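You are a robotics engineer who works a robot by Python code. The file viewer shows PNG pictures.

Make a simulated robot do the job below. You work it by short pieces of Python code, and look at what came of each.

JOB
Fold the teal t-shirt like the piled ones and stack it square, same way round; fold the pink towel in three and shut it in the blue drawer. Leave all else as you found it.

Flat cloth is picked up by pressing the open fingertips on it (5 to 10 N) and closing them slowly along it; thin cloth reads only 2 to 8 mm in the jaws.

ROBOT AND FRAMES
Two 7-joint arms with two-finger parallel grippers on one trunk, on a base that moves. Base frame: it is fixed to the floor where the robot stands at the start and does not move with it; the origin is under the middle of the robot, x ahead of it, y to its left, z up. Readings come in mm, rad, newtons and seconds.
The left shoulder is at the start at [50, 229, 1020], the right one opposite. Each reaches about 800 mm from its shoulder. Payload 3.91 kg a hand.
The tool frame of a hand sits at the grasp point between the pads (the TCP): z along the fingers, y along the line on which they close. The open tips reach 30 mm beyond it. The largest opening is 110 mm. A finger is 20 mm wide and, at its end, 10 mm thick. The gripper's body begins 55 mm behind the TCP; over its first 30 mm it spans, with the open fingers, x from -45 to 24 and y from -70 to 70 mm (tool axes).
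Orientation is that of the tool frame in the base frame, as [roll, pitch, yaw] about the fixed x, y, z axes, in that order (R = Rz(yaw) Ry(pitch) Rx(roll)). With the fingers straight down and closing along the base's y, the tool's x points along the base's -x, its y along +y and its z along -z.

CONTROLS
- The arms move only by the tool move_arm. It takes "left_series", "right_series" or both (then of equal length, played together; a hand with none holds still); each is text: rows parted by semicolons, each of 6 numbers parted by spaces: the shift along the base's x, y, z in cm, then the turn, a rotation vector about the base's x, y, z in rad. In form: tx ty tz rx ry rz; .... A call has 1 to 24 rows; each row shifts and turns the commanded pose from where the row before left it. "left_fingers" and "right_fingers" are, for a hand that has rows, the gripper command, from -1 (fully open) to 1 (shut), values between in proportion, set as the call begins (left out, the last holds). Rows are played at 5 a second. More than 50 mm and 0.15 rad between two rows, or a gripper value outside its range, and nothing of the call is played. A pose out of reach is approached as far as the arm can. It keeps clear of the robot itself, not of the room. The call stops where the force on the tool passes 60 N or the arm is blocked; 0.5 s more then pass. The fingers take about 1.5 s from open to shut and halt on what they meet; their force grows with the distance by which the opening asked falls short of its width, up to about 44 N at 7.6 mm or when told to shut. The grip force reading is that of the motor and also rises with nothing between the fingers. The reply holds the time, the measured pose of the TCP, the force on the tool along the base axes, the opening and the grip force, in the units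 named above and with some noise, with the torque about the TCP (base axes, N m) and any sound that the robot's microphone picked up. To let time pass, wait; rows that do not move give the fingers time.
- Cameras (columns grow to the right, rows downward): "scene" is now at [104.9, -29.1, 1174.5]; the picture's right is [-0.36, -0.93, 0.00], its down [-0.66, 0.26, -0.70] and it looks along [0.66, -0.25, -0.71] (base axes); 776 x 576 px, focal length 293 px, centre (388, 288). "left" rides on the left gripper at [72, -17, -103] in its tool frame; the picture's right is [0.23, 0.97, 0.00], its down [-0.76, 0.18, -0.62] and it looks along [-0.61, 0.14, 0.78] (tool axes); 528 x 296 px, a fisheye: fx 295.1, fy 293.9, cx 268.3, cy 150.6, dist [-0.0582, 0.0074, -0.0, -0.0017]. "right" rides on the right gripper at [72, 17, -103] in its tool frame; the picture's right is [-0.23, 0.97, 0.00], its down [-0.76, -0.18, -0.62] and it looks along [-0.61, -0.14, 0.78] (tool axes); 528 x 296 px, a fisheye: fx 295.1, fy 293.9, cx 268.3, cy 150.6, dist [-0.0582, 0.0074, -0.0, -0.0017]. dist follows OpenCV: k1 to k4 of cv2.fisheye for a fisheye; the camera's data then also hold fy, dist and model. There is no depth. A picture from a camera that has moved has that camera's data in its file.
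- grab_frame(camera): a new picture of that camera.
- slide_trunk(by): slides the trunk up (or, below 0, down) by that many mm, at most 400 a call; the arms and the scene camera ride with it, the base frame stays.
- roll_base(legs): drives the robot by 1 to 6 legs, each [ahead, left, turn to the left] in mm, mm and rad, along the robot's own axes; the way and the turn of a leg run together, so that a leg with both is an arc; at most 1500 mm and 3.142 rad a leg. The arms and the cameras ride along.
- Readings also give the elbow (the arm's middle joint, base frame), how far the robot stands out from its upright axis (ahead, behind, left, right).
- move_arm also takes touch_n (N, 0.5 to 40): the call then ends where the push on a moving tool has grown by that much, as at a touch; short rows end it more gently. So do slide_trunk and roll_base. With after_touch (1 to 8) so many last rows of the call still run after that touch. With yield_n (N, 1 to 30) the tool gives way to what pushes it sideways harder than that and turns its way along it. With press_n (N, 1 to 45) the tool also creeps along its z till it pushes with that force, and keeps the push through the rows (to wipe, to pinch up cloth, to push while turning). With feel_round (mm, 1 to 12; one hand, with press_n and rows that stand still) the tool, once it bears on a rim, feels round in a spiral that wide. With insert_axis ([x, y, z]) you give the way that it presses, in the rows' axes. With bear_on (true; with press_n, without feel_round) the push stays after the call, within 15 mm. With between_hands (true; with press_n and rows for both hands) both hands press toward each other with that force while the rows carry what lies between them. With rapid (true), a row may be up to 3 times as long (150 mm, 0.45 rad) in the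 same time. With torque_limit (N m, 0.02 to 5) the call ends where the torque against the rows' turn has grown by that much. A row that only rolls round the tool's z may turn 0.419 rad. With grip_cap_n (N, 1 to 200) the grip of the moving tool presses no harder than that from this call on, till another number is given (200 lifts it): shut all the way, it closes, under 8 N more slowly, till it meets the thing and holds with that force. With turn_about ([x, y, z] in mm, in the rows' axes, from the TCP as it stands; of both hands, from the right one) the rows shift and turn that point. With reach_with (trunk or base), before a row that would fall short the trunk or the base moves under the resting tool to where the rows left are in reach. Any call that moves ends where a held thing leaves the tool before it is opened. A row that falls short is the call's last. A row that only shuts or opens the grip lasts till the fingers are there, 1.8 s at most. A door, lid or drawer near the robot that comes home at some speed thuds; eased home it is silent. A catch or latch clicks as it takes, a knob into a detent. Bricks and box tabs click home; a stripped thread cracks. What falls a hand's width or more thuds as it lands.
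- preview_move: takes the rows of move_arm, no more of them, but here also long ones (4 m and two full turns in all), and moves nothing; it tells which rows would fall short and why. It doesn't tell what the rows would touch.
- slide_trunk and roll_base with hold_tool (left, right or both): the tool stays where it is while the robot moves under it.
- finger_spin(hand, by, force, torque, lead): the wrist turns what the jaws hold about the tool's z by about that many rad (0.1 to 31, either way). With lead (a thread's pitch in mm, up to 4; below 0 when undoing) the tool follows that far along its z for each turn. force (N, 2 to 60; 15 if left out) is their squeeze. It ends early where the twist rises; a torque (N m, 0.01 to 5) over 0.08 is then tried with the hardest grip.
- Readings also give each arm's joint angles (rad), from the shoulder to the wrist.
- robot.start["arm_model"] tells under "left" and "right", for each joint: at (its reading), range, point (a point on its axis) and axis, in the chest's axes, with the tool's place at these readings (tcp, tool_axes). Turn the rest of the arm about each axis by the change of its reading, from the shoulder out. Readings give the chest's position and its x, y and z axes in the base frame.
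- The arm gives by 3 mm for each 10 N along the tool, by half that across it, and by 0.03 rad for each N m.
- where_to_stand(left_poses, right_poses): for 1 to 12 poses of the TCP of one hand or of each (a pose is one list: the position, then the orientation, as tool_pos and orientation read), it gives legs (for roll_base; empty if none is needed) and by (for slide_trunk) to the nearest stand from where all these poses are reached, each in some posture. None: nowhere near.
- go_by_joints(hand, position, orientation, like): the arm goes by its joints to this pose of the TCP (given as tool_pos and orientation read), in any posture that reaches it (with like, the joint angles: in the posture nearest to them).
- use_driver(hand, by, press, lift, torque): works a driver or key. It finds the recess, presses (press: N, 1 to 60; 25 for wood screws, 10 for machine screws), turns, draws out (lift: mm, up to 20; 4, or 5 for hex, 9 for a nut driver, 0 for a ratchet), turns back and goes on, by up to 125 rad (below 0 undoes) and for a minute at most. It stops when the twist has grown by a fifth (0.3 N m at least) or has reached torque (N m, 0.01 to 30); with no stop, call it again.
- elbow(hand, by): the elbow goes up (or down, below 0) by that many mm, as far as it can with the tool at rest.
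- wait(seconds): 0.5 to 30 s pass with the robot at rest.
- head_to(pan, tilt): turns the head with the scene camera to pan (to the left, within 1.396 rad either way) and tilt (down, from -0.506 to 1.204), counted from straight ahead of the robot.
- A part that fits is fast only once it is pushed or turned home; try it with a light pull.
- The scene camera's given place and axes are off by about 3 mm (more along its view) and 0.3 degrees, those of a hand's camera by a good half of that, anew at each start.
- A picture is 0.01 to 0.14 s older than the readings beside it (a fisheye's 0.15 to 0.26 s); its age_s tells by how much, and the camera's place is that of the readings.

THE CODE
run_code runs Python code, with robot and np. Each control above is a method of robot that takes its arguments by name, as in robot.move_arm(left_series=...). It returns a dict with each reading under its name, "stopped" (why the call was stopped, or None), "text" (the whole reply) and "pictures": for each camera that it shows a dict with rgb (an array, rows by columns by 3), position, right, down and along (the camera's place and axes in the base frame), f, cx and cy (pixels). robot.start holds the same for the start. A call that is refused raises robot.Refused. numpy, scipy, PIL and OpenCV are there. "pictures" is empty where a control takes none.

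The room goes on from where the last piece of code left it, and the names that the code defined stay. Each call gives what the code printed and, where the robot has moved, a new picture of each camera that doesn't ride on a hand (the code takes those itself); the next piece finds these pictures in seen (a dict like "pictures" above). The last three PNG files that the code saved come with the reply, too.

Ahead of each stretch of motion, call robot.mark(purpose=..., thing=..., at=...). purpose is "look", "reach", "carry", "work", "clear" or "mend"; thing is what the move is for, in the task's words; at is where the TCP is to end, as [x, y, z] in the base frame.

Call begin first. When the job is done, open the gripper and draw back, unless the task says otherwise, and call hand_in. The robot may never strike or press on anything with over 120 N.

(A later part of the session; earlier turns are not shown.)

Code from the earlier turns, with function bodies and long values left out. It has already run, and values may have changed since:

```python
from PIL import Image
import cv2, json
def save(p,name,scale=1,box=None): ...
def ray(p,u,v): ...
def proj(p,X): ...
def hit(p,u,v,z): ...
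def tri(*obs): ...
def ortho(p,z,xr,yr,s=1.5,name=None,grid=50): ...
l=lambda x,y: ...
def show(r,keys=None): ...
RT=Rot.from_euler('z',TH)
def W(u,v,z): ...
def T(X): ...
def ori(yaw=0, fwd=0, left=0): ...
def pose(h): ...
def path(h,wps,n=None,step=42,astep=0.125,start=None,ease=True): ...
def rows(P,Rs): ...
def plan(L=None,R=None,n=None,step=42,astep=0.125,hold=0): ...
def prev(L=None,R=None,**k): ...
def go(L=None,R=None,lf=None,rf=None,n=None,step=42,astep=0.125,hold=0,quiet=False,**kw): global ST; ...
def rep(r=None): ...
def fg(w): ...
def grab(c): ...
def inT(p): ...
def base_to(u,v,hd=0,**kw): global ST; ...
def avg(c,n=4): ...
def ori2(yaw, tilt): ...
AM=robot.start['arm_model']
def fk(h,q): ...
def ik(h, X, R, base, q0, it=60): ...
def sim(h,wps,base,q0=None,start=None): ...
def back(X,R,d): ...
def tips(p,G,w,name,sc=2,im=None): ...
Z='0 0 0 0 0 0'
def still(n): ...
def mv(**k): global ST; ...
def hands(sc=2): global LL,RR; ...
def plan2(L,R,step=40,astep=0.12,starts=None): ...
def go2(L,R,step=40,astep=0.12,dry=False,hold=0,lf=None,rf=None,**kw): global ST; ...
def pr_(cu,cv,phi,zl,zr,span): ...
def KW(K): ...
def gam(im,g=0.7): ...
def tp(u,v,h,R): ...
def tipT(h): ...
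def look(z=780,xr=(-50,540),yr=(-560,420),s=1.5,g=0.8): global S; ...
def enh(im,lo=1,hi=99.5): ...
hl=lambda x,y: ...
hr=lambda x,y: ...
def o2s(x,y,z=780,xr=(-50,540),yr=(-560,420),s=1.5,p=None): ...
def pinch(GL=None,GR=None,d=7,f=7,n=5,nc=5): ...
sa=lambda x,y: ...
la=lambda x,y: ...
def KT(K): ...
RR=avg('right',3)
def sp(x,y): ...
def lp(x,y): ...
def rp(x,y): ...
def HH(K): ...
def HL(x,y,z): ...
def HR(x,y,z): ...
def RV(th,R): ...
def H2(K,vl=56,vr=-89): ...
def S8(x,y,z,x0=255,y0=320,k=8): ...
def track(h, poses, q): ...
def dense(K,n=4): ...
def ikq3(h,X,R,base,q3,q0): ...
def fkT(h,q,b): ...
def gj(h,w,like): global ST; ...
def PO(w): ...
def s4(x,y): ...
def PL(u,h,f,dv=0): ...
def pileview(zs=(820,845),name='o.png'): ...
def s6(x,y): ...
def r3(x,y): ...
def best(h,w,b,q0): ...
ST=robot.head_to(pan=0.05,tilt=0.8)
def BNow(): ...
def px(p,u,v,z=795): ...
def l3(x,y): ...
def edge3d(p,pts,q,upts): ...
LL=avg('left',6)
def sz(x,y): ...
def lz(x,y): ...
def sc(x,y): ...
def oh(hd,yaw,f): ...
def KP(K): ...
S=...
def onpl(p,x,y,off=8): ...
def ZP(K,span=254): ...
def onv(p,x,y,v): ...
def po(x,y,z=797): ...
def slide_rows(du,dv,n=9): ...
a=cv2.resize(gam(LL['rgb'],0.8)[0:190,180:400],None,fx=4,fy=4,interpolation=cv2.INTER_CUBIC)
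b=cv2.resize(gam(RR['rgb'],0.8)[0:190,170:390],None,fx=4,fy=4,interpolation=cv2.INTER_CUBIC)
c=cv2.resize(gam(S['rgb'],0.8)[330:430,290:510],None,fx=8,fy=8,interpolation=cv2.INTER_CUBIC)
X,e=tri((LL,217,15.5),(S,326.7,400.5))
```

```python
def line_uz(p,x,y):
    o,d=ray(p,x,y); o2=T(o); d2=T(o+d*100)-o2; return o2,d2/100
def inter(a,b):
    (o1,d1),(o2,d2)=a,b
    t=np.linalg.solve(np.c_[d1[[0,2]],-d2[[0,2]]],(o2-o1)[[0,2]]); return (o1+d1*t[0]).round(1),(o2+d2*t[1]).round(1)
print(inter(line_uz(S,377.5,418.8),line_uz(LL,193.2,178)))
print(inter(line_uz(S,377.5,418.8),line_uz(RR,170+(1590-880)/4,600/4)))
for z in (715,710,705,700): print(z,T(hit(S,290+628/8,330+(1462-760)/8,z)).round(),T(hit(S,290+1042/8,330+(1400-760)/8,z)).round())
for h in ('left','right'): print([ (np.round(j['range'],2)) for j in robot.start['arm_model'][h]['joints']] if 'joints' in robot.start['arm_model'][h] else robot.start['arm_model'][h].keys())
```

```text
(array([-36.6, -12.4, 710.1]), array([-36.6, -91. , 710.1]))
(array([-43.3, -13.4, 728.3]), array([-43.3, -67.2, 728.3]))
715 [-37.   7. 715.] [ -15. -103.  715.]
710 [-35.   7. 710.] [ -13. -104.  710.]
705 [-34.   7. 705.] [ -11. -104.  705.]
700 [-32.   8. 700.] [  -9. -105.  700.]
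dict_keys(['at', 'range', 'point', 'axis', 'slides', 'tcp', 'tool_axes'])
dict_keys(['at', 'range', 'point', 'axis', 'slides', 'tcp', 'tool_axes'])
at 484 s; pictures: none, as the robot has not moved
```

```python
print(np.round(AM['right']['range'],2))
def tc(u,v,z,R): return (W(u,v,z),R)
for B in [(-620,-51,0,1100),(-640,0,0,1100),(-640,0,0,1150)]:
    print('BASE',B)
    du=B[0]+375.5; dv=B[1]+51; dz=B[3]-1200
    stR=tp(4+du,-156+dv,180+dz,ori(90,0)); stL=tp(8+du,53+dv,180+dz,ori(-90,0))
    qR=ik('right',*stR,B,ST['right_joint angles'])[0]; qL=ik('left',*stL,B,ST['left_joint angles'])[0]
    Rh=oh(25,90,70)
    q=sim('right',[tc(-130,-95,760,Rh),tc(-38,-52,712,Rh),tc(-330,-52,712,Rh),tc(-350,-110,830,Rh),tp(-3,-135,0,oh(10,90,70)),tp(-50,-135,130,oh(10,90,45)),tp(-190,-135,-95,oh(0,90,15))],B,qR,stR)
    q=sim('left',[tp(-150,120,100,oh(-10,-90,50)),tp(-3,22,0,oh(-10,-90,70)),tp(-50,22,130,oh(-10,-90,45)),tp(-190,22,-95,oh(0,-90,15))],B,qL,stL)
```

```text
[[-1.15  2.97]
 [-0.4   2.57]
 [-2.57  2.57]
 [ 0.03  2.51]
 [-2.86  2.86]
 [-2.01  2.01]
 [-3.    3.  ]]
BASE (-620, -51, 0, 1100)
right [-130.  -95.  760.] err (0, 0) q [ 0.91  0.61 -1.72  1.82 -0.5  -0.88  0.15] elb [-363. -441.  934.] wr [-292. -170.  825.]
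right [-38. -52. 712.] err (0, 0) q [ 0.91  0.32 -1.67  1.27 -0.56 -0.63  0.28] elb [-334. -359.  915.] wr [-200. -127.  777.]
right [-330.  -52.  712.] err (0, 0) q [ 0.53  0.5  -1.89  1.99 -0.9  -1.31  0.12] elb [-434. -412.  854.] wr [-492. -127.  777.]
right [-350. -110.  830.] err (5.1, 0.01) q [ 0.62  0.74 -1.91  2.47 -0.84 -1.44 -0.09] elb [-434. -475.  900.] wr [-510. -184.  890.]
right [ -30. -140.  789.] err (0, 0) q [ 0.98  0.54 -1.58  1.6  -0.3  -0.92  0.09] elb [-341. -423.  947.] wr [-206. -171.  854.]
right [ -70. -139.  930.] err (0.1, 0.0) q [ 1.4   0.62 -1.48  1.9   0.71 -1.27 -0.37] elb [-309. -443. 1056.] wr [-202. -162. 1064.]
right [-198. -135.  712.] err (0, 0) q [ 1.06  0.52 -1.64  1.81  0.8  -1.33 -0.16] elb [-327. -417.  963.] wr [-247. -135.  895.]
left [-172.  124.  898.] err (0, 0) q [ 1.23  1.04 -1.53  2.36  0.43 -1.22 -0.23] elb [-406.  435. 1042.] wr [-315.  149. 1020.]
left [-30.  27. 789.] err (0, 0) q [ 0.97  0.51 -1.57  1.59 -0.3  -0.93  0.08] elb [-338.  313.  943.] wr [-206.   58.  854.]
left [-70.  26. 930.] err (0.1, 0.0) q [ 1.37  0.58 -1.45  1.88  0.7  -1.3  -0.37] elb [-305.  331. 1050.] wr [-203.   49. 1064.]
left [-198.   22.  712.] err (0, 0) q [ 1.04  0.49 -1.61  1.79  0.78 -1.35 -0.16] elb [-326.  306.  956.] wr [-247.   22.  896.]
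BASE (-640, 0, 0, 1100)
right [-130.  -95.  760.] err (0, 0) q [ 0.84  0.74 -1.59  1.8  -0.53 -0.71  0.12] elb [-410. -423.  937.] wr [-292. -170.  825.]
right [-38. -52. 712.] err (0.1, 0.0) q [ 0.85  0.42 -1.53  1.26 -0.62 -0.48  0.24] elb [-370. -337.  909.] wr [-200. -127.  777.]
right [-330.  -52.  712.] err (0, 0) q [ 0.43  0.7  -1.72  2.04 -0.96 -1.11  0.12] elb [-489. -413.  871.] wr [-492. -127.  777.]
right [-350. -110.  830.] err (16.6, 0.03) q [ 0.53  1.01 -1.75  2.47 -0.87 -1.18 -0.02] elb [-502. -481.  941.] wr [-507. -187.  881.]
right [ -30. -140.  789.] err (0, 0) q [ 0.93  0.64 -1.47  1.57 -0.3  -0.77  0.05] elb [-379. -398.  947.] wr [-206. -171.  854.]
right [ -70. -139.  930.] err (0.1, 0.0) q [ 1.42  0.74 -1.5   1.87  0.77 -1.15 -0.47] elb [-350. -424. 1065.] wr [-202. -162. 1064.]
right [-198. -135.  712.] err (0, 0) q [ 1.11  0.65 -1.66  1.8   0.85 -1.23 -0.26] elb [-359. -400.  982.] wr [-247. -135.  895.]
left [-172.  124.  898.] err (0, 0) q [ 1.28  0.83 -1.56  2.26  0.43 -1.31 -0.18] elb [-375.  443. 1035.] wr [-315.  149. 1020.]
left [-30.  27. 789.] err (0, 0) q [ 1.04  0.34 -1.62  1.43 -0.25 -0.94  0.11] elb [-333.  314.  947.] wr [-206.   58.  854.]
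left [-70.  26. 930.] err (0.1, 0.0) q [ 1.4   0.4  -1.48  1.72  0.69 -1.3  -0.36] elb [-301.  333. 1052.] wr [-203.   49. 1064.]
left [-198.   22.  712.] err (0, 0) q [ 1.06  0.31 -1.61  1.62  0.81 -1.36 -0.17] elb [-327.  306.  953.] wr [-247.   22.  896.]
BASE (-640, 0, 0, 1150)
right [-130.  -95.  760.] err (0.1, 0.0) q [ 0.74  0.67 -1.57  1.64 -0.71 -0.65  0.25] elb [-418. -406.  962.] wr [-292. -170.  825.]
right [-38. -52. 712.] err (0.2, 0.0) q [ 0.76  0.32 -1.47  1.04 -0.94 -0.4   0.49] elb [-382. -308.  934.] wr [-200. -127.  777.]
right [-330.  -52.  712.] err (0.1, 0.0) q [ 0.34  0.64 -1.67  1.85 -1.08 -1.03  0.24] elb [-505. -399.  904.] wr [-492. -127.  777.]
right [-350. -110.  830.] err (0, 0) q [ 0.39  0.98 -1.67  2.36 -0.97 -1.09  0.05] elb [-520. -475.  974.] wr [-512. -185.  895.]
right [ -30. -140.  789.] err (0, 0) q [ 0.81  0.57 -1.41  1.42 -0.47 -0.69  0.12] elb [-390. -380.  966.] wr [-206. -171.  854.]
right [ -70. -139.  930.] err (0.1, 0.0) q [ 1.29  0.73 -1.49  1.83  0.65 -1.09 -0.45] elb [-355. -420. 1084.] wr [-202. -162. 1064.]
right [-198. -135.  712.] err (0, 0) q [ 0.98  0.6  -1.64  1.68  0.76 -1.16 -0.29] elb [-369. -388. 1001.] wr [-247. -135.  895.]
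left [-172.  124.  898.] err (0, 0) q [ 1.18  0.81 -1.63  2.19  0.28 -1.24 -0.13] elb [-379.  440. 1062.] wr [-315.  149. 1020.]
left [-30.  27. 789.] err (0.1, 0.0) q [ 0.96  0.28 -1.64  1.27 -0.38 -0.87  0.21] elb [-343.  297.  974.] wr [-206.   58.  854.]
left [-70.  26. 930.] err (0.1, 0.0) q [ 1.31  0.4  -1.52  1.69  0.59 -1.23 -0.32] elb [-306.  331. 1076.] wr [-203.   49. 1064.]
left [-198.   22.  712.] err (0, 0) q [ 0.98  0.28 -1.64  1.49  0.74 -1.26 -0.19] elb [-339.  295.  980.] wr [-247.   22.  896.]
at 484 s; pictures: none, as the robot has not moved
```

```python
for bu,cz in [(-620,1100),(-650,1100),(-650,1130),(-680,1100)]:
    du=-375.5-bu; dz=1200-cz
    for hd,f in [(25,70),(35,60)]:
        Rh=oh(hd,90,f)
        print(bu,cz,hd,f,end=' ')
        prev(None,[tc(-130+du,-95,760+dz,Rh),tc(-38+du,-52,712+dz,Rh),tc(-340+du,-52,712+dz,Rh)])
```

```text
-620 1100 25 70 rows 33 right hand would fall short: row 24 (row 24: the arm would meet the robot's body; short by 15.0 mm and 0.0 rad; no clear posture reaches the last pose from here; it does with the base -71.0 mm ahead and 71.0 to the left; it does with the tool turned by [-0.087, 0.244, 0.0] rad about the base axes; with reach_with the robot looks for a place from which the rows are in reach)
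-620 1100 35 60 rows 32 every row is in reach
-650 1100 25 70 rows 33 every row is in reach
-650 1100 35 60 rows 32 every row is in reach
-650 1130 25 70 rows 33 every row is in reach
-650 1130 35 60 rows 32 every row is in reach
-680 1100 25 70 rows 33 every row is in reach
-680 1100 35 60 rows 32 every row is in reach
at 484 s; pictures: scene
```

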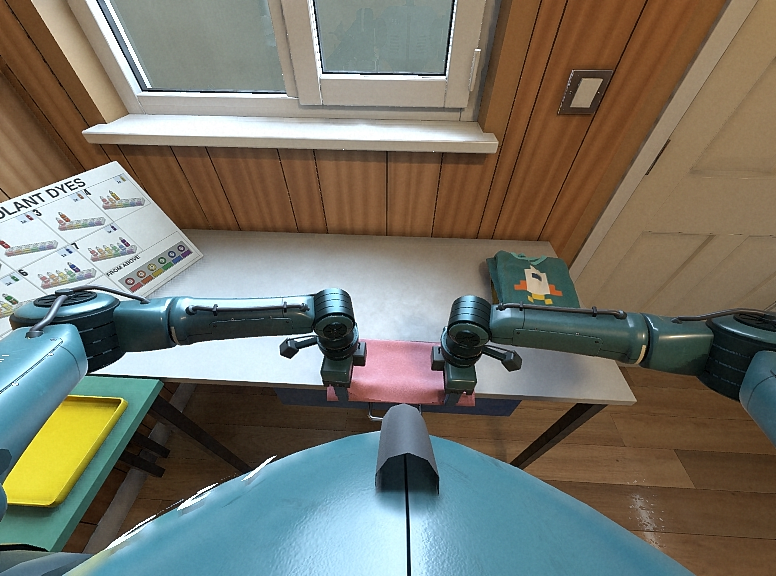

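```python
wl=[tp(8.5,53,38,ori(-90,0)),tp(75,60,165,oh(-5,-90,45))]; wr=[tp(4,-156,36,ori(90,0)),tp(75,-140,135,oh(10,90,45))]
robot.mark(purpose='clear',thing='pink towel',at=list(wr[-1][0]))
r=go2(wl,wr)
if r is not None and not r['stopped']:
    robot.mark(purpose='reach',thing='blue drawer handle',at=list(W(-38,-52,712)))
    base_to(-655,-53)
    ST=robot.slide_trunk(by=-90); rep(ST)
    print(BNow())
    hands(); look(780,(-250,320),(-400,300),s=1.7)
```

```text
rows 8 span 208.0 209.0
t 486.9 stopped: None
  left T [ 54.3  62.  962.4] F [-0.4, -0.3, 0.9] w 65.7 g 0.0 elb [-103.  372. 1121.] q [ 1.24  0.74 -1.63  2.28  0.42 -1.46 -0.03]
  right T [  54.2 -143.9  932.5] F [1.0, 1.6, -0.4] w 67.0 g 0.2 elb [ -94. -464. 1112.] q [ 1.22  0.7  -1.71  2.22  0.35 -1.36 -0.04]
base [-654.6  -55.1    0. ] 0.007 [490.0, 300.0, 480.0, 480.0]
t 488.7 stopped: None
  left T [-224.7   60.   963.1] F [-0.6, -0.2, 1.0] w 65.7 g 0.1 elb [-381.  371. 1120.] q [ 1.24  0.74 -1.63  2.28  0.42 -1.46 -0.03]
  right T [-224.9 -145.5  933.2] F [0.9, 1.7, 0.0] w 67.0 g 0.0 elb [-372. -466. 1112.] q [ 1.22  0.7  -1.71  2.22  0.35 -1.36 -0.04]
t 490.4 stopped: None
  left T [-224.    60.7  872.7] F [-0.4, -0.2, 0.6] w 65.7 g 0.0 elb [-382.  372. 1031.] q [ 1.24  0.74 -1.63  2.28  0.42 -1.46 -0.04]
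  right T [-224.  -145.4  843.5] F [1.3, 1.6, -0.2] w 67.0 g 0.0 elb [-372. -466. 1023.] q [ 1.22  0.7  -1.71  2.22  0.35 -1.36 -0.04]
(-654.6038478239449, -55.07742199926966, 0.007000000000000006, 1111.1)
at 490 s; pictures: scene, h.png, o.png
```

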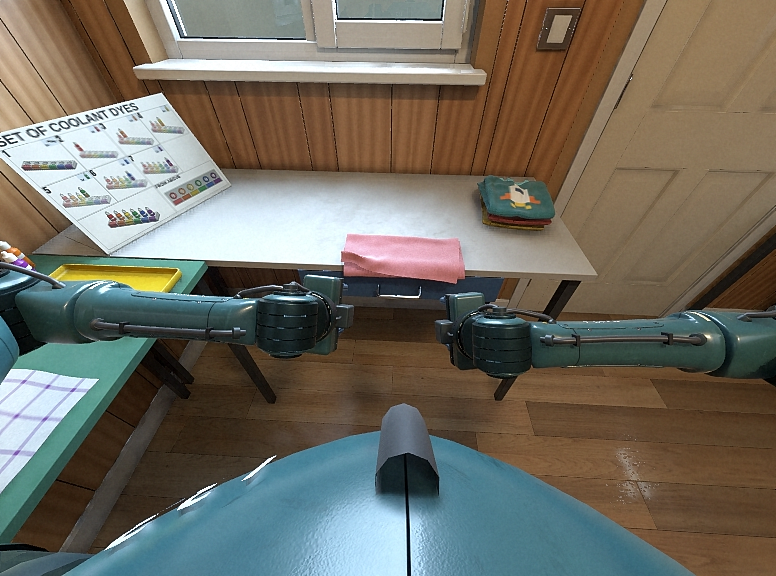

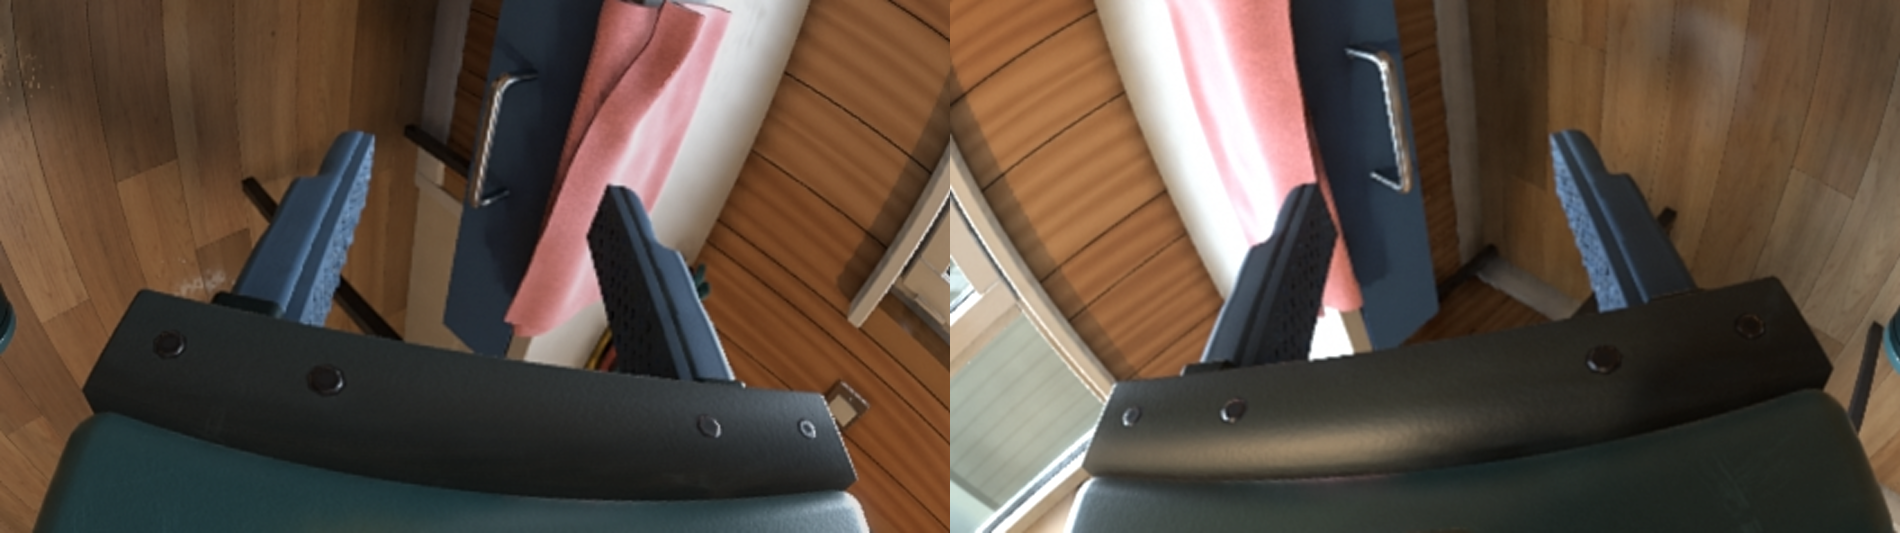

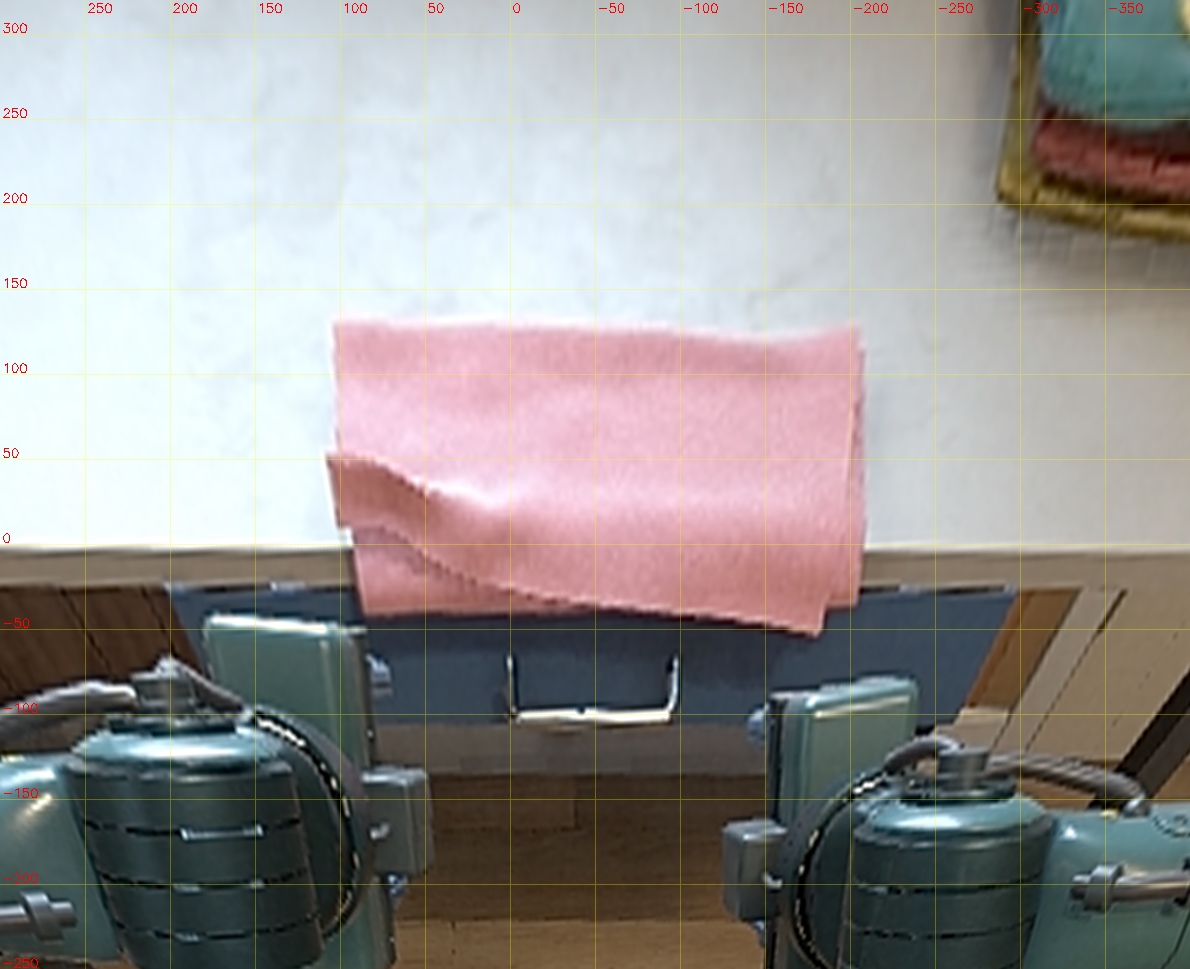

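```python
def zoomg(p,x0,x1,y0,y1,s,g=0.75,stp=10):
    a=cv2.resize(gam(p['rgb'],g)[y0:y1,x0:x1],None,fx=s,fy=s,interpolation=cv2.INTER_CUBIC).copy()
    for x in range((x0//stp+1)*stp,x1,stp):
        X=int((x-x0+.5)*s); cv2.line(a,(X,0),(X,8),(255,255,0),1)
        if x%(2*stp)==0: cv2.putText(a,str(x),(X-14,22),0,0.45,(255,255,0),1)
    for y in range((y0//stp+1)*stp,y1,stp):
        Y=int((y-y0+.5)*s); cv2.line(a,(0,Y),(8,Y),(255,255,0),1)
        if y%(2*stp)==0: cv2.putText(a,str(y),(10,Y+4),0,0.45,(255,255,0),1)
    return a
a=zoomg(LL,240,420,0,200,5); b=zoomg(RR,110,290,0,200,5)
Image.fromarray(np.hstack([a,b])).save('z.png')
Image.fromarray(zoomg(S,290,510,220,320,8)).save('z2.png')
```

```text
at 490 s; pictures: z.png, z2.png
```

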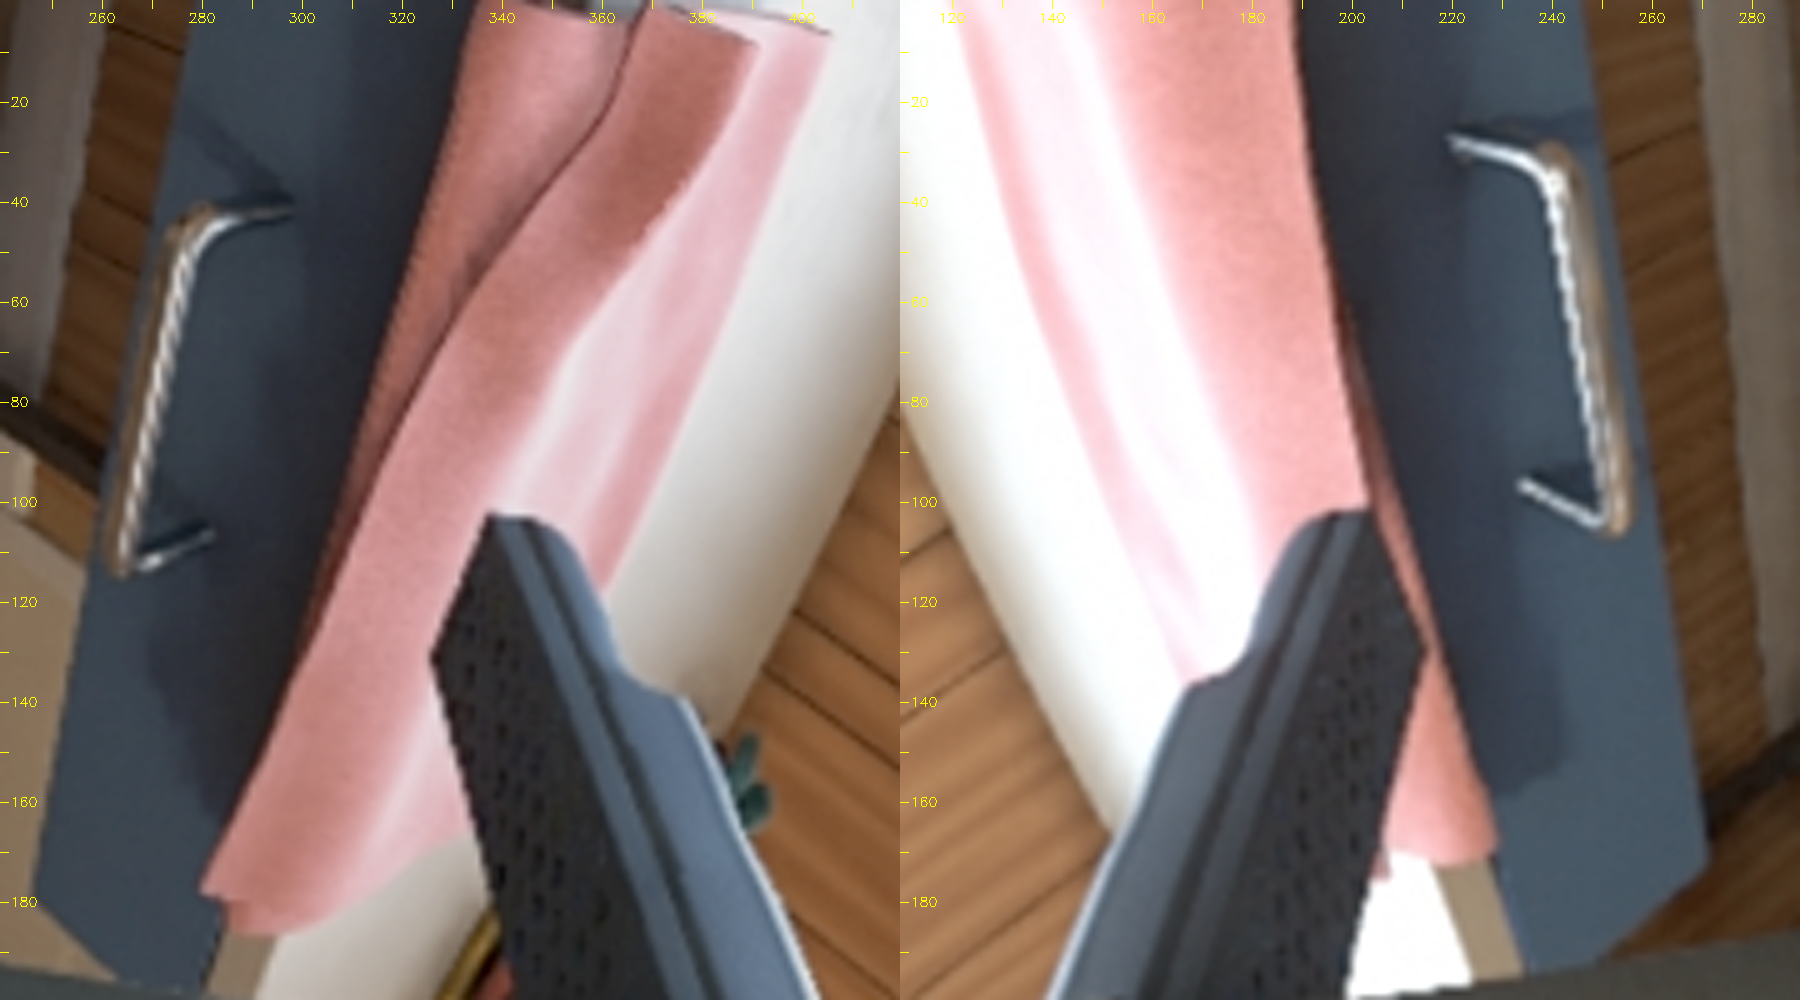

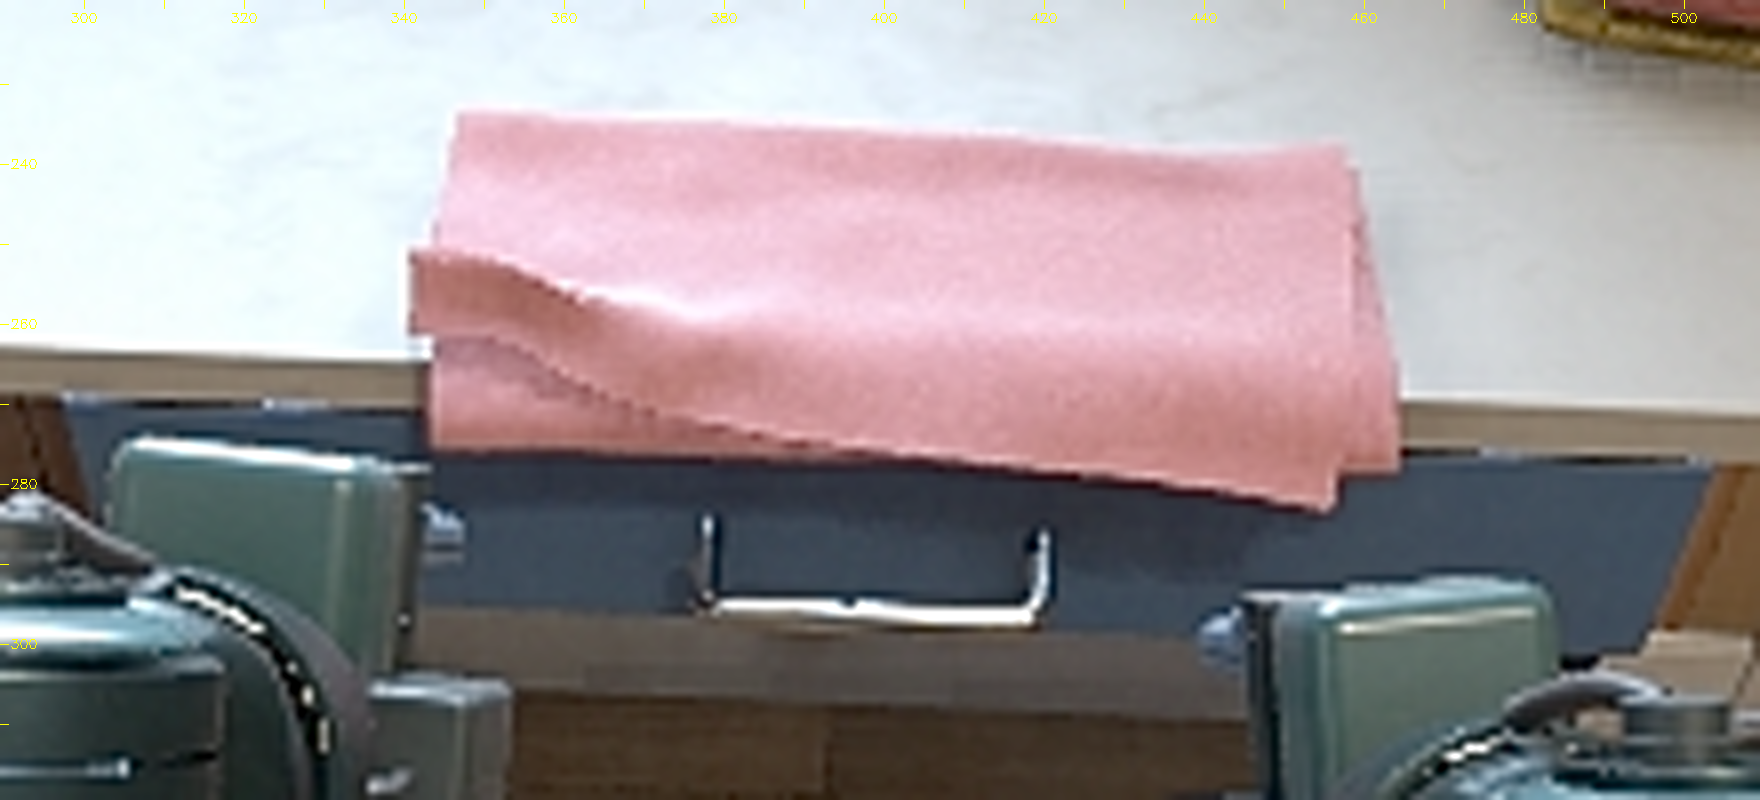

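```python
def tt(n,*o):
    X,e=tri(*o); print(n,T(X).round(1),e); return T(X)
tt('bar left',(LL,277.5,44),(RR,252.5,104.5),(S,377.5,295.2))
tt('bar right',(LL,263.5,112.5),(RR,242,32),(S,419,296.5))
tt('bar left 2',(LL,277.5,44),(RR,252.5,104.5))
tt('bar right 2',(LL,263.5,112.5),(RR,242,32))
tt('root left',(LL,298,41),(RR,233.5,95.5),(S,377.5,284.5))
tt('root right',(LL,282,105.5),(RR,220,27),(S,420,286))
tt('top right corner',(LL,279.5,177.5),(S,456,283.2))
tt('fold right corner',(LL,284,184),(S,464,278))
tt('fold left corner',(RR,229,169),(S,343.5,275.5))
tt('tent ridge left',(LL,391,8),(S,341,251))
tt('tent foot left',(LL,368,0),(S,341,261))
tt('far left',(LL,405.5,6),(S,346.5,234))
tt('front bottom right',(LL,246.5,180),(S,492,302))
for n,p,x,y in [('L',LL,246.5,180),('R',RR,271,171)]:
    for z in (660,667,675): print(n,T(hit(p,x,y,z)).round())
# lower outline of the towel: ray heights at u=-25,-30
for p,x,y in [(LL,330,20),(LL,320,60),(LL,308,100),(LL,296,135),(RR,189,10),(RR,196,55),(RR,211,108),(RR,222,148)]:
    o,d=line_uz(p,x,y); print([(o+d*(u-o[0])/d[0]).round() for u in (-20,-30)])
```

```text
bar left [-33.3   7.1 702.6] [2.5, 5.0, 2.5]
bar right [ -32.8 -101.8  701.8] [2.9, 6.3, 3.6]
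bar left 2 [-34.7   7.5 702.1] [3.7, 3.7]
bar right 2 [ -34.7 -102.   701.2] [4.5, 4.5]
root left [  5.8   8.3 703.4] [3.1, 4.7, 2.3]
root right [   6.7 -103.4  702.5] [2.5, 5.0, 2.8]
top right corner [ -36.2 -186.1  764.4] [0.7, 0.7]
fold right corner [ -22.8 -206.4  768.8] [0.3, 0.3]
fold left corner [-29.2  91.  762.9] [4.2, 4.2]
tent ridge left [ 12.1  98.3 813.4] [1.8, 1.8]
tent foot left [  1.   98.4 789.7] [0.6, 0.6]
far left [101.6  99.6 799.6] [1.2, 1.2]
front bottom right [  -3.8 -302.4  668.6] [2.1, 2.1]
L [   9. -319.  660.]
L [   1. -307.  667.]
L [  -8. -294.  675.]
R [-10. 206. 660.]
R [-18. 193. 667.]
R [-28. 179. 675.]
[array([-20.,  62., 762.]), array([-30.,  65., 768.])]
[array([-20.,  10., 764.]), array([-30.,  14., 770.])]
[array([-20., -49., 764.]), array([-30., -42., 770.])]
[array([ -20., -110.,  761.]), array([ -30., -101.,  767.])]
[array([ -20., -148.,  751.]), array([ -30., -151.,  756.])]
[array([-20., -93., 755.]), array([-30., -98., 761.])]
[array([-20., -14., 754.]), array([-30., -22., 760.])]
[array([-20.,  59., 755.]), array([-30.,  49., 760.])]
at 490 s; pictures: none, as the robot has not moved
```

```python
Rh=oh(22,90,78); HB=W(-35,-50,699)
pre=(back(HB,Rh,62),Rh)
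prev(None,[tc(-165,-112,752,oh(20,90,70)),pre,(HB,Rh),(HB+RT.apply([-300,0,0]),Rh)])
robot.mark(purpose='reach',thing='blue drawer handle',at=list(HB))
go(None,[tc(-165,-112,752,oh(20,90,70)),pre],rf=fg(42))
hands()
for n,X in (('barL',W(-34,7,701)),('barR',W(-34,-102,701))): print(n,proj(RR,X))
Image.fromarray(zoomg(RR,100,428,0,220,4)).save('z.png')
```

```text
rows 27 right hand would fall short: row 24 (row 24: the arm would meet the robot's body; short by 25.0 mm and 0.0 rad; the last pose is in reach with the trunk moved by -50.0 mm; with reach_with the robot looks for a place from which the rows are in reach)
t 492.0 stopped: None
  left T [-224.1   60.4  872.3] F [-0.3, -0.3, 0.7] w 65.7 g 0.0 elb [-381.  371. 1030.] q [ 1.24  0.74 -1.63  2.28  0.42 -1.46 -0.04]
  right T [-92.  -72.8 710.4] F [2.6, 2.9, -0.4] w 42.2 g 0.0 elb [-379. -365.  916.] q [ 0.88  0.34 -1.77  1.26 -0.84 -0.8   0.58]
barL [272.95660992 128.98201561]
barR [245.56343942   9.1031025 ]
at 492 s; pictures: scene, h.png, z.png
```

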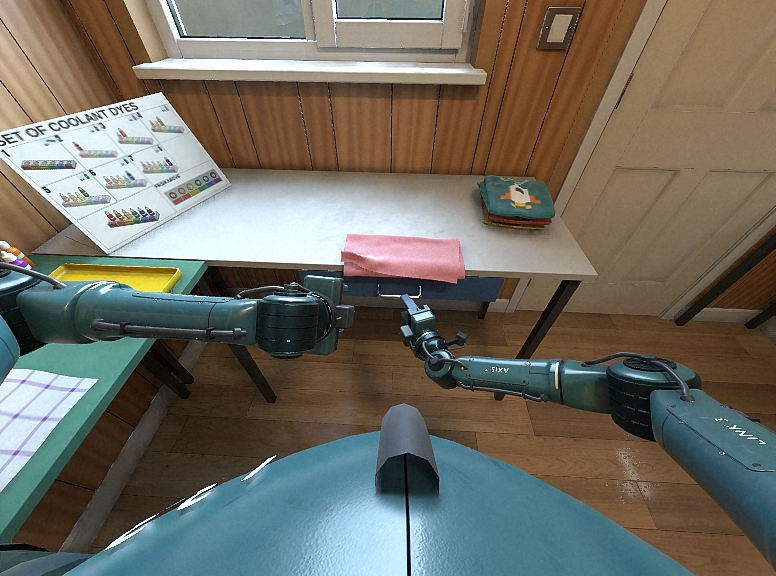

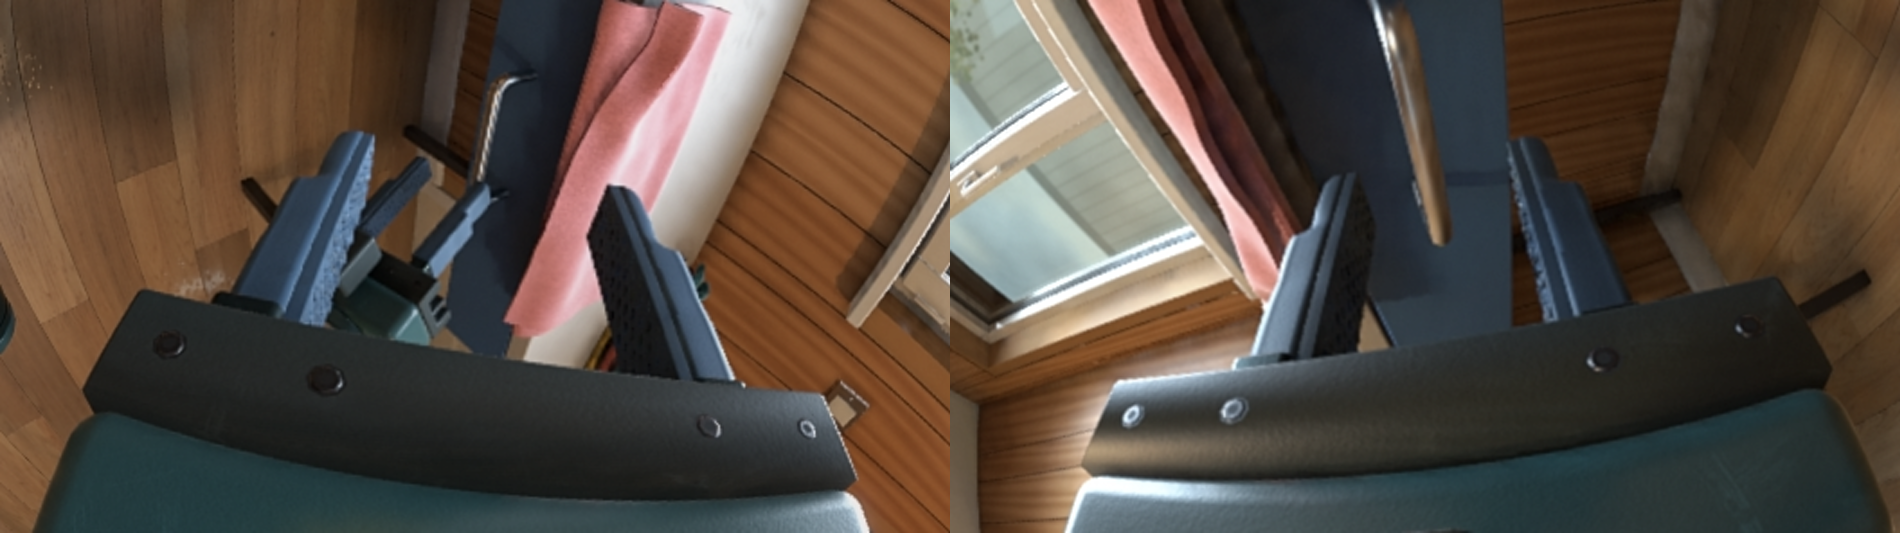

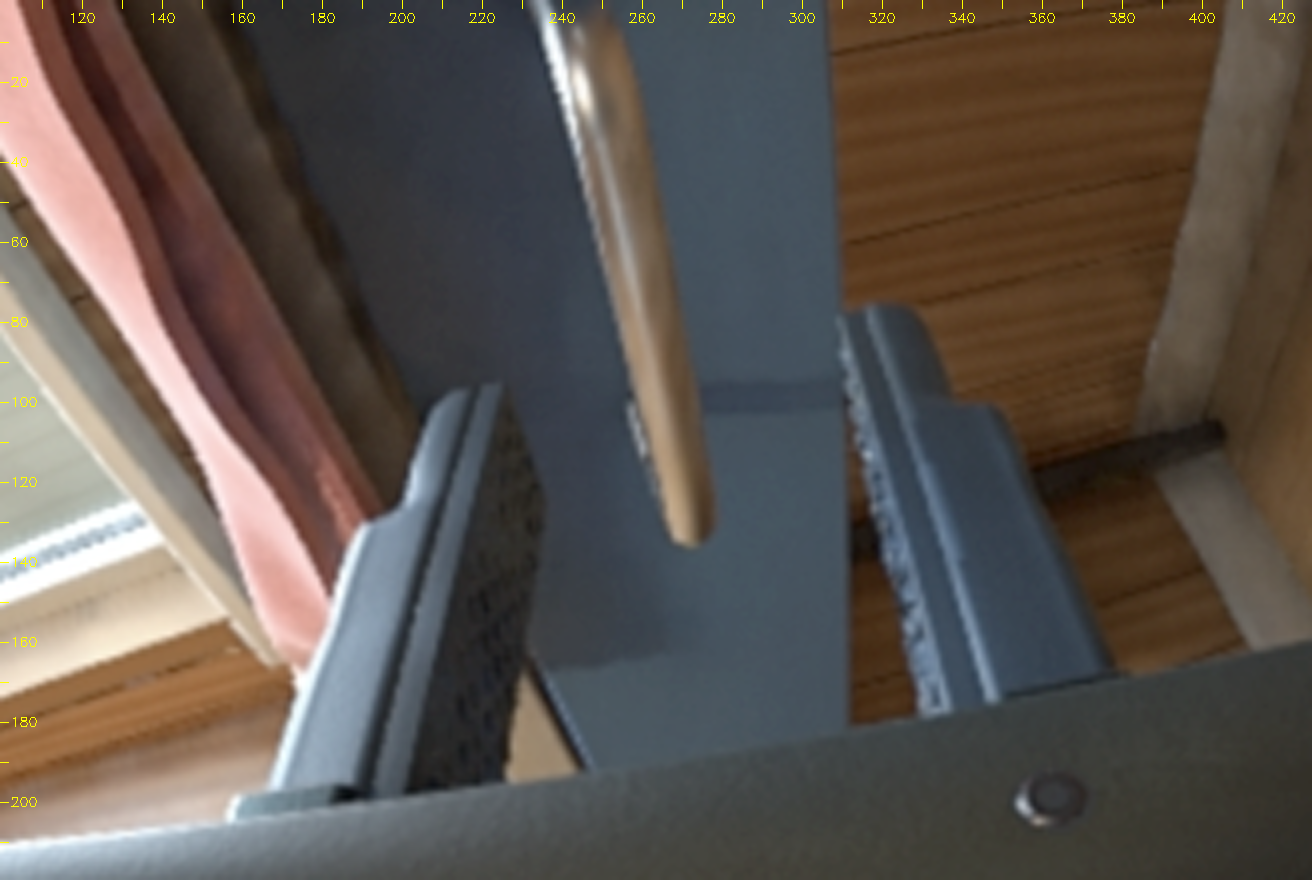

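```python
HB=W(-35,-50,701)
go(None,[(HB,Rh)],step=25)
mv(right_series=still(3),right_fingers=1)
if ST['right_grip_width']>3:
    robot.mark(purpose='work',thing='blue drawer: pull it open',at=list(HB+RT.apply([-270,0,0])))
    mv(right_series='; '.join(slide_rows(-70,0,7)),yield_n=8)
hands(); look(780,(-350,220),(-400,300),s=1.7)
```

```text
t 492.9 stopped: None
  left T [-224.6   59.8  872.7] F [-0.4, -0.3, 0.6] w 65.7 g 0.1 elb [-382.  371. 1030.] q [ 1.24  0.74 -1.63  2.28  0.42 -1.46 -0.04]
  right T [-38.9 -51.8 702.2] F [-10.4, -0.5, 2.5] w 42.2 g 0.0 elb [-368. -309.  913.] q [ 0.89  0.15 -1.73  0.91 -0.94 -0.65  0.74]
t 494.3 stopped: None
  left T [-224.3   60.3  872.4] F [-0.2, -0.3, 0.8] w 65.7 g 0.0 elb [-381.  371. 1030.] q [ 1.24  0.74 -1.63  2.28  0.42 -1.46 -0.04]
  right T [-36.5 -50.4 703.9] F [-3.7, 1.2, 3.5] w 10.6 g 44.1 elb [-367. -309.  914.] q [ 0.89  0.15 -1.73  0.9  -0.95 -0.64  0.76]
t 496.1 stopped: None
  left T [-223.5   60.5  871.9] F [-0.3, -0.3, 0.8] w 65.7 g 0.1 elb [-381.  371. 1030.] q [ 1.24  0.74 -1.63  2.28  0.42 -1.46 -0.04]
  right T [-96.3 -51.2 704.6] F [14.5, 1.9, 1.8] w 9.6 g 44.1 elb [-387. -346.  900.] q [ 0.81  0.27 -1.7   1.2  -0.92 -0.8   0.63]
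at 496 s; pictures: scene, h.png, o.png
```

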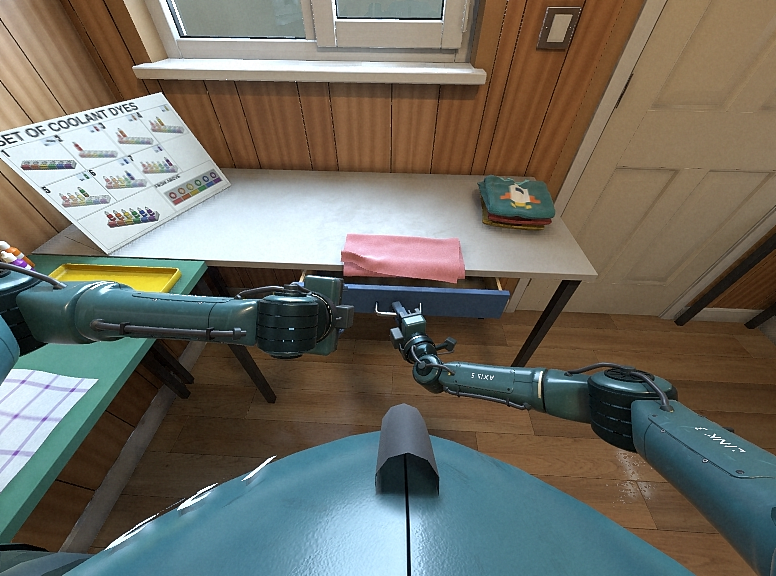

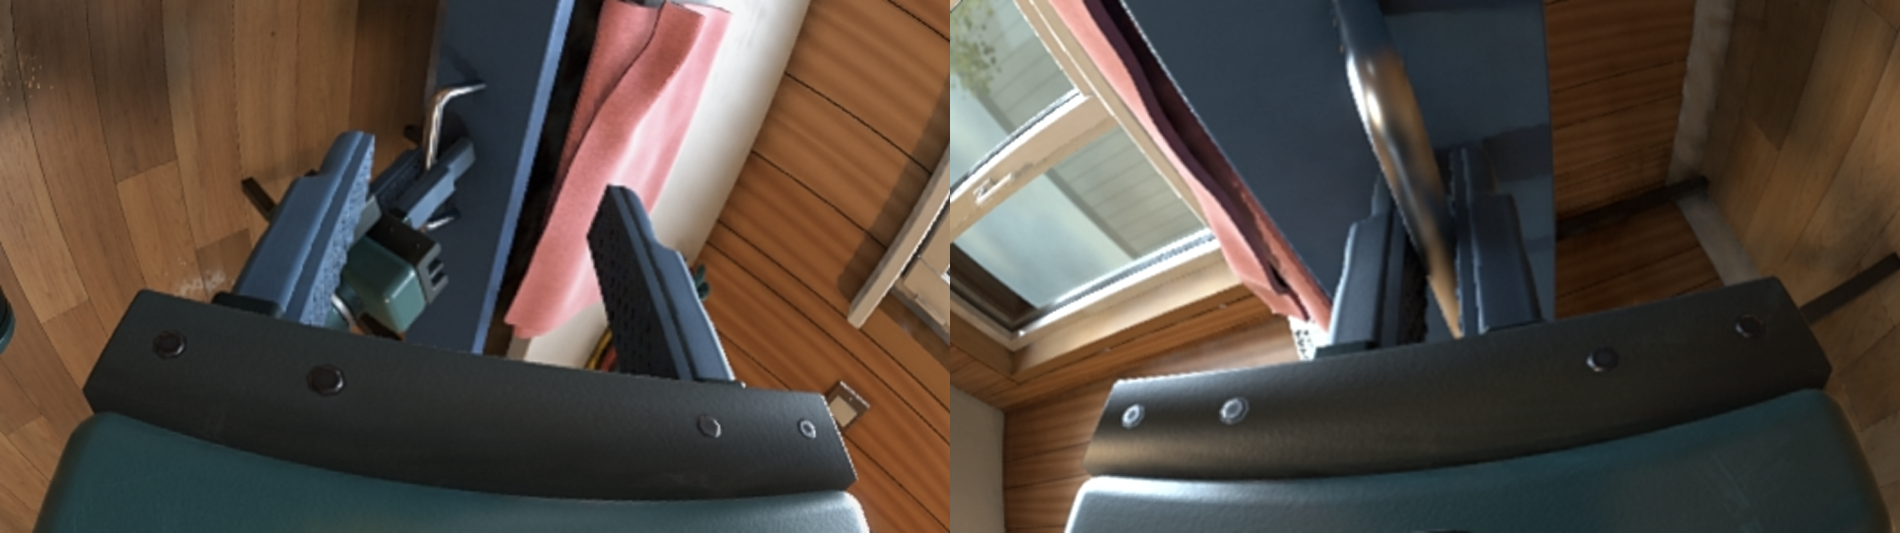

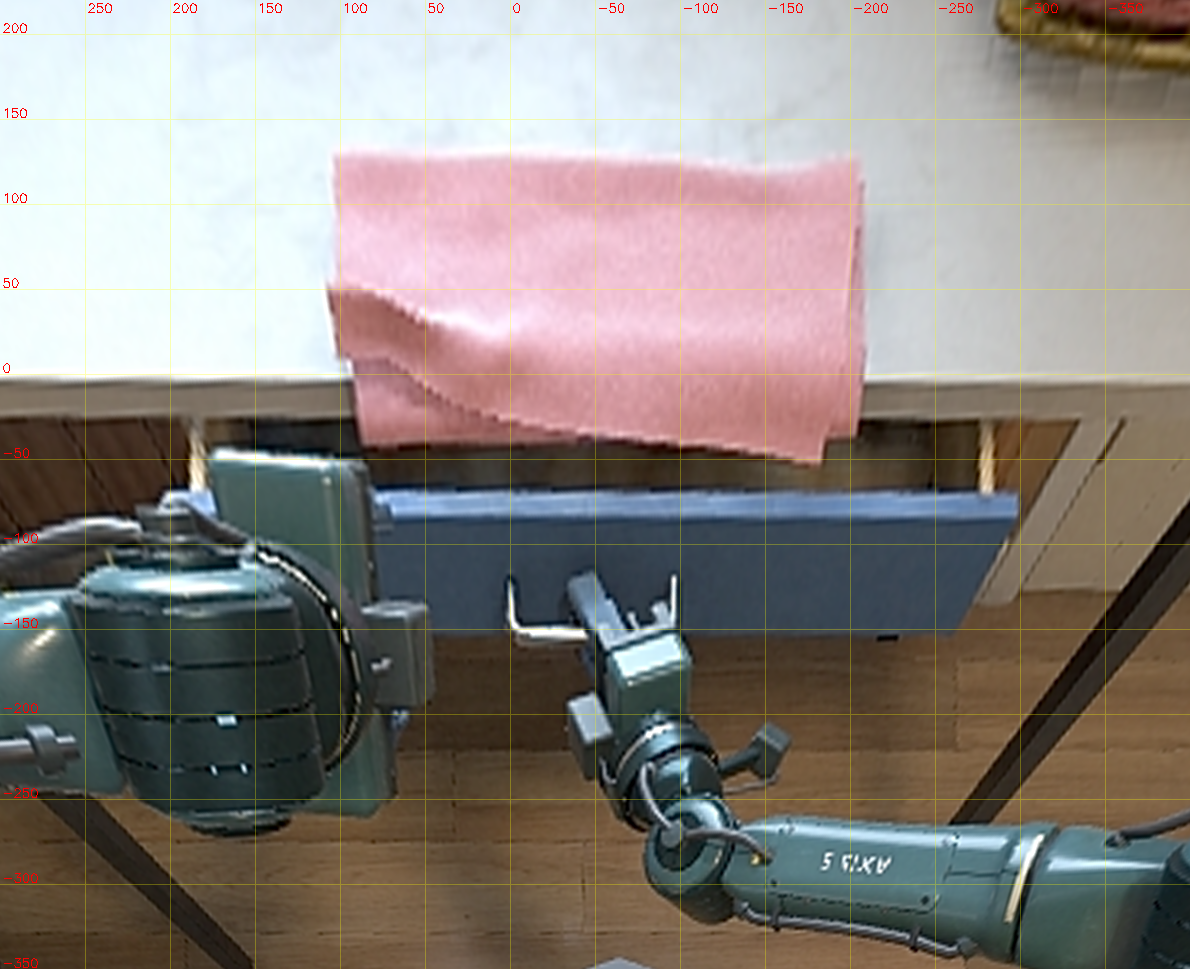

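```python
mv(right_series='; '.join(slide_rows(-140,0,9)),yield_n=8)
hands(); look(690,(-400,120),(-400,300),s=1.7)
X,R0=pose('right')
for d in (70,85,100):
    prev(None,[(X+RT.apply([-d,0,0]),R0)])
```

```text
t 498.4 stopped: None
  left T [-223.7   60.1  872. ] F [-0.3, -0.3, 0.7] w 65.7 g 0.0 elb [-381.  371. 1030.] q [ 1.24  0.74 -1.63  2.28  0.42 -1.46 -0.04]
  right T [-235.6  -52.3  705.7] F [14.6, -3.9, 6.2] w 9.6 g 43.7 elb [-440. -389.  870.] q [ 0.61  0.42 -1.74  1.62 -0.98 -1.09  0.42]
rows 2 right hand would fall short: row 2 (row 2: the arm would meet the robot's body; short by 4.0 mm and 0.0 rad; the last pose is in reach with the trunk moved by -50.0 mm; with reach_with the robot looks for a place from which the rows are in reach)
rows 3 right hand would fall short: row 3 (row 3: the arm would meet the robot's body; short by 19.0 mm and 0.0 rad; the last pose is in reach with the trunk moved by -50.0 mm; with reach_with the robot looks for a place from which the rows are in reach)
rows 3 right hand would fall short: row 3 (row 3: the arm would meet the robot's body; short by 33.0 mm and 0.0 rad; the last pose is in reach with the trunk moved by -50.0 mm; with reach_with the robot looks for a place from which the rows are in reach)
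at 498 s; pictures: scene, h.png, o.png
```

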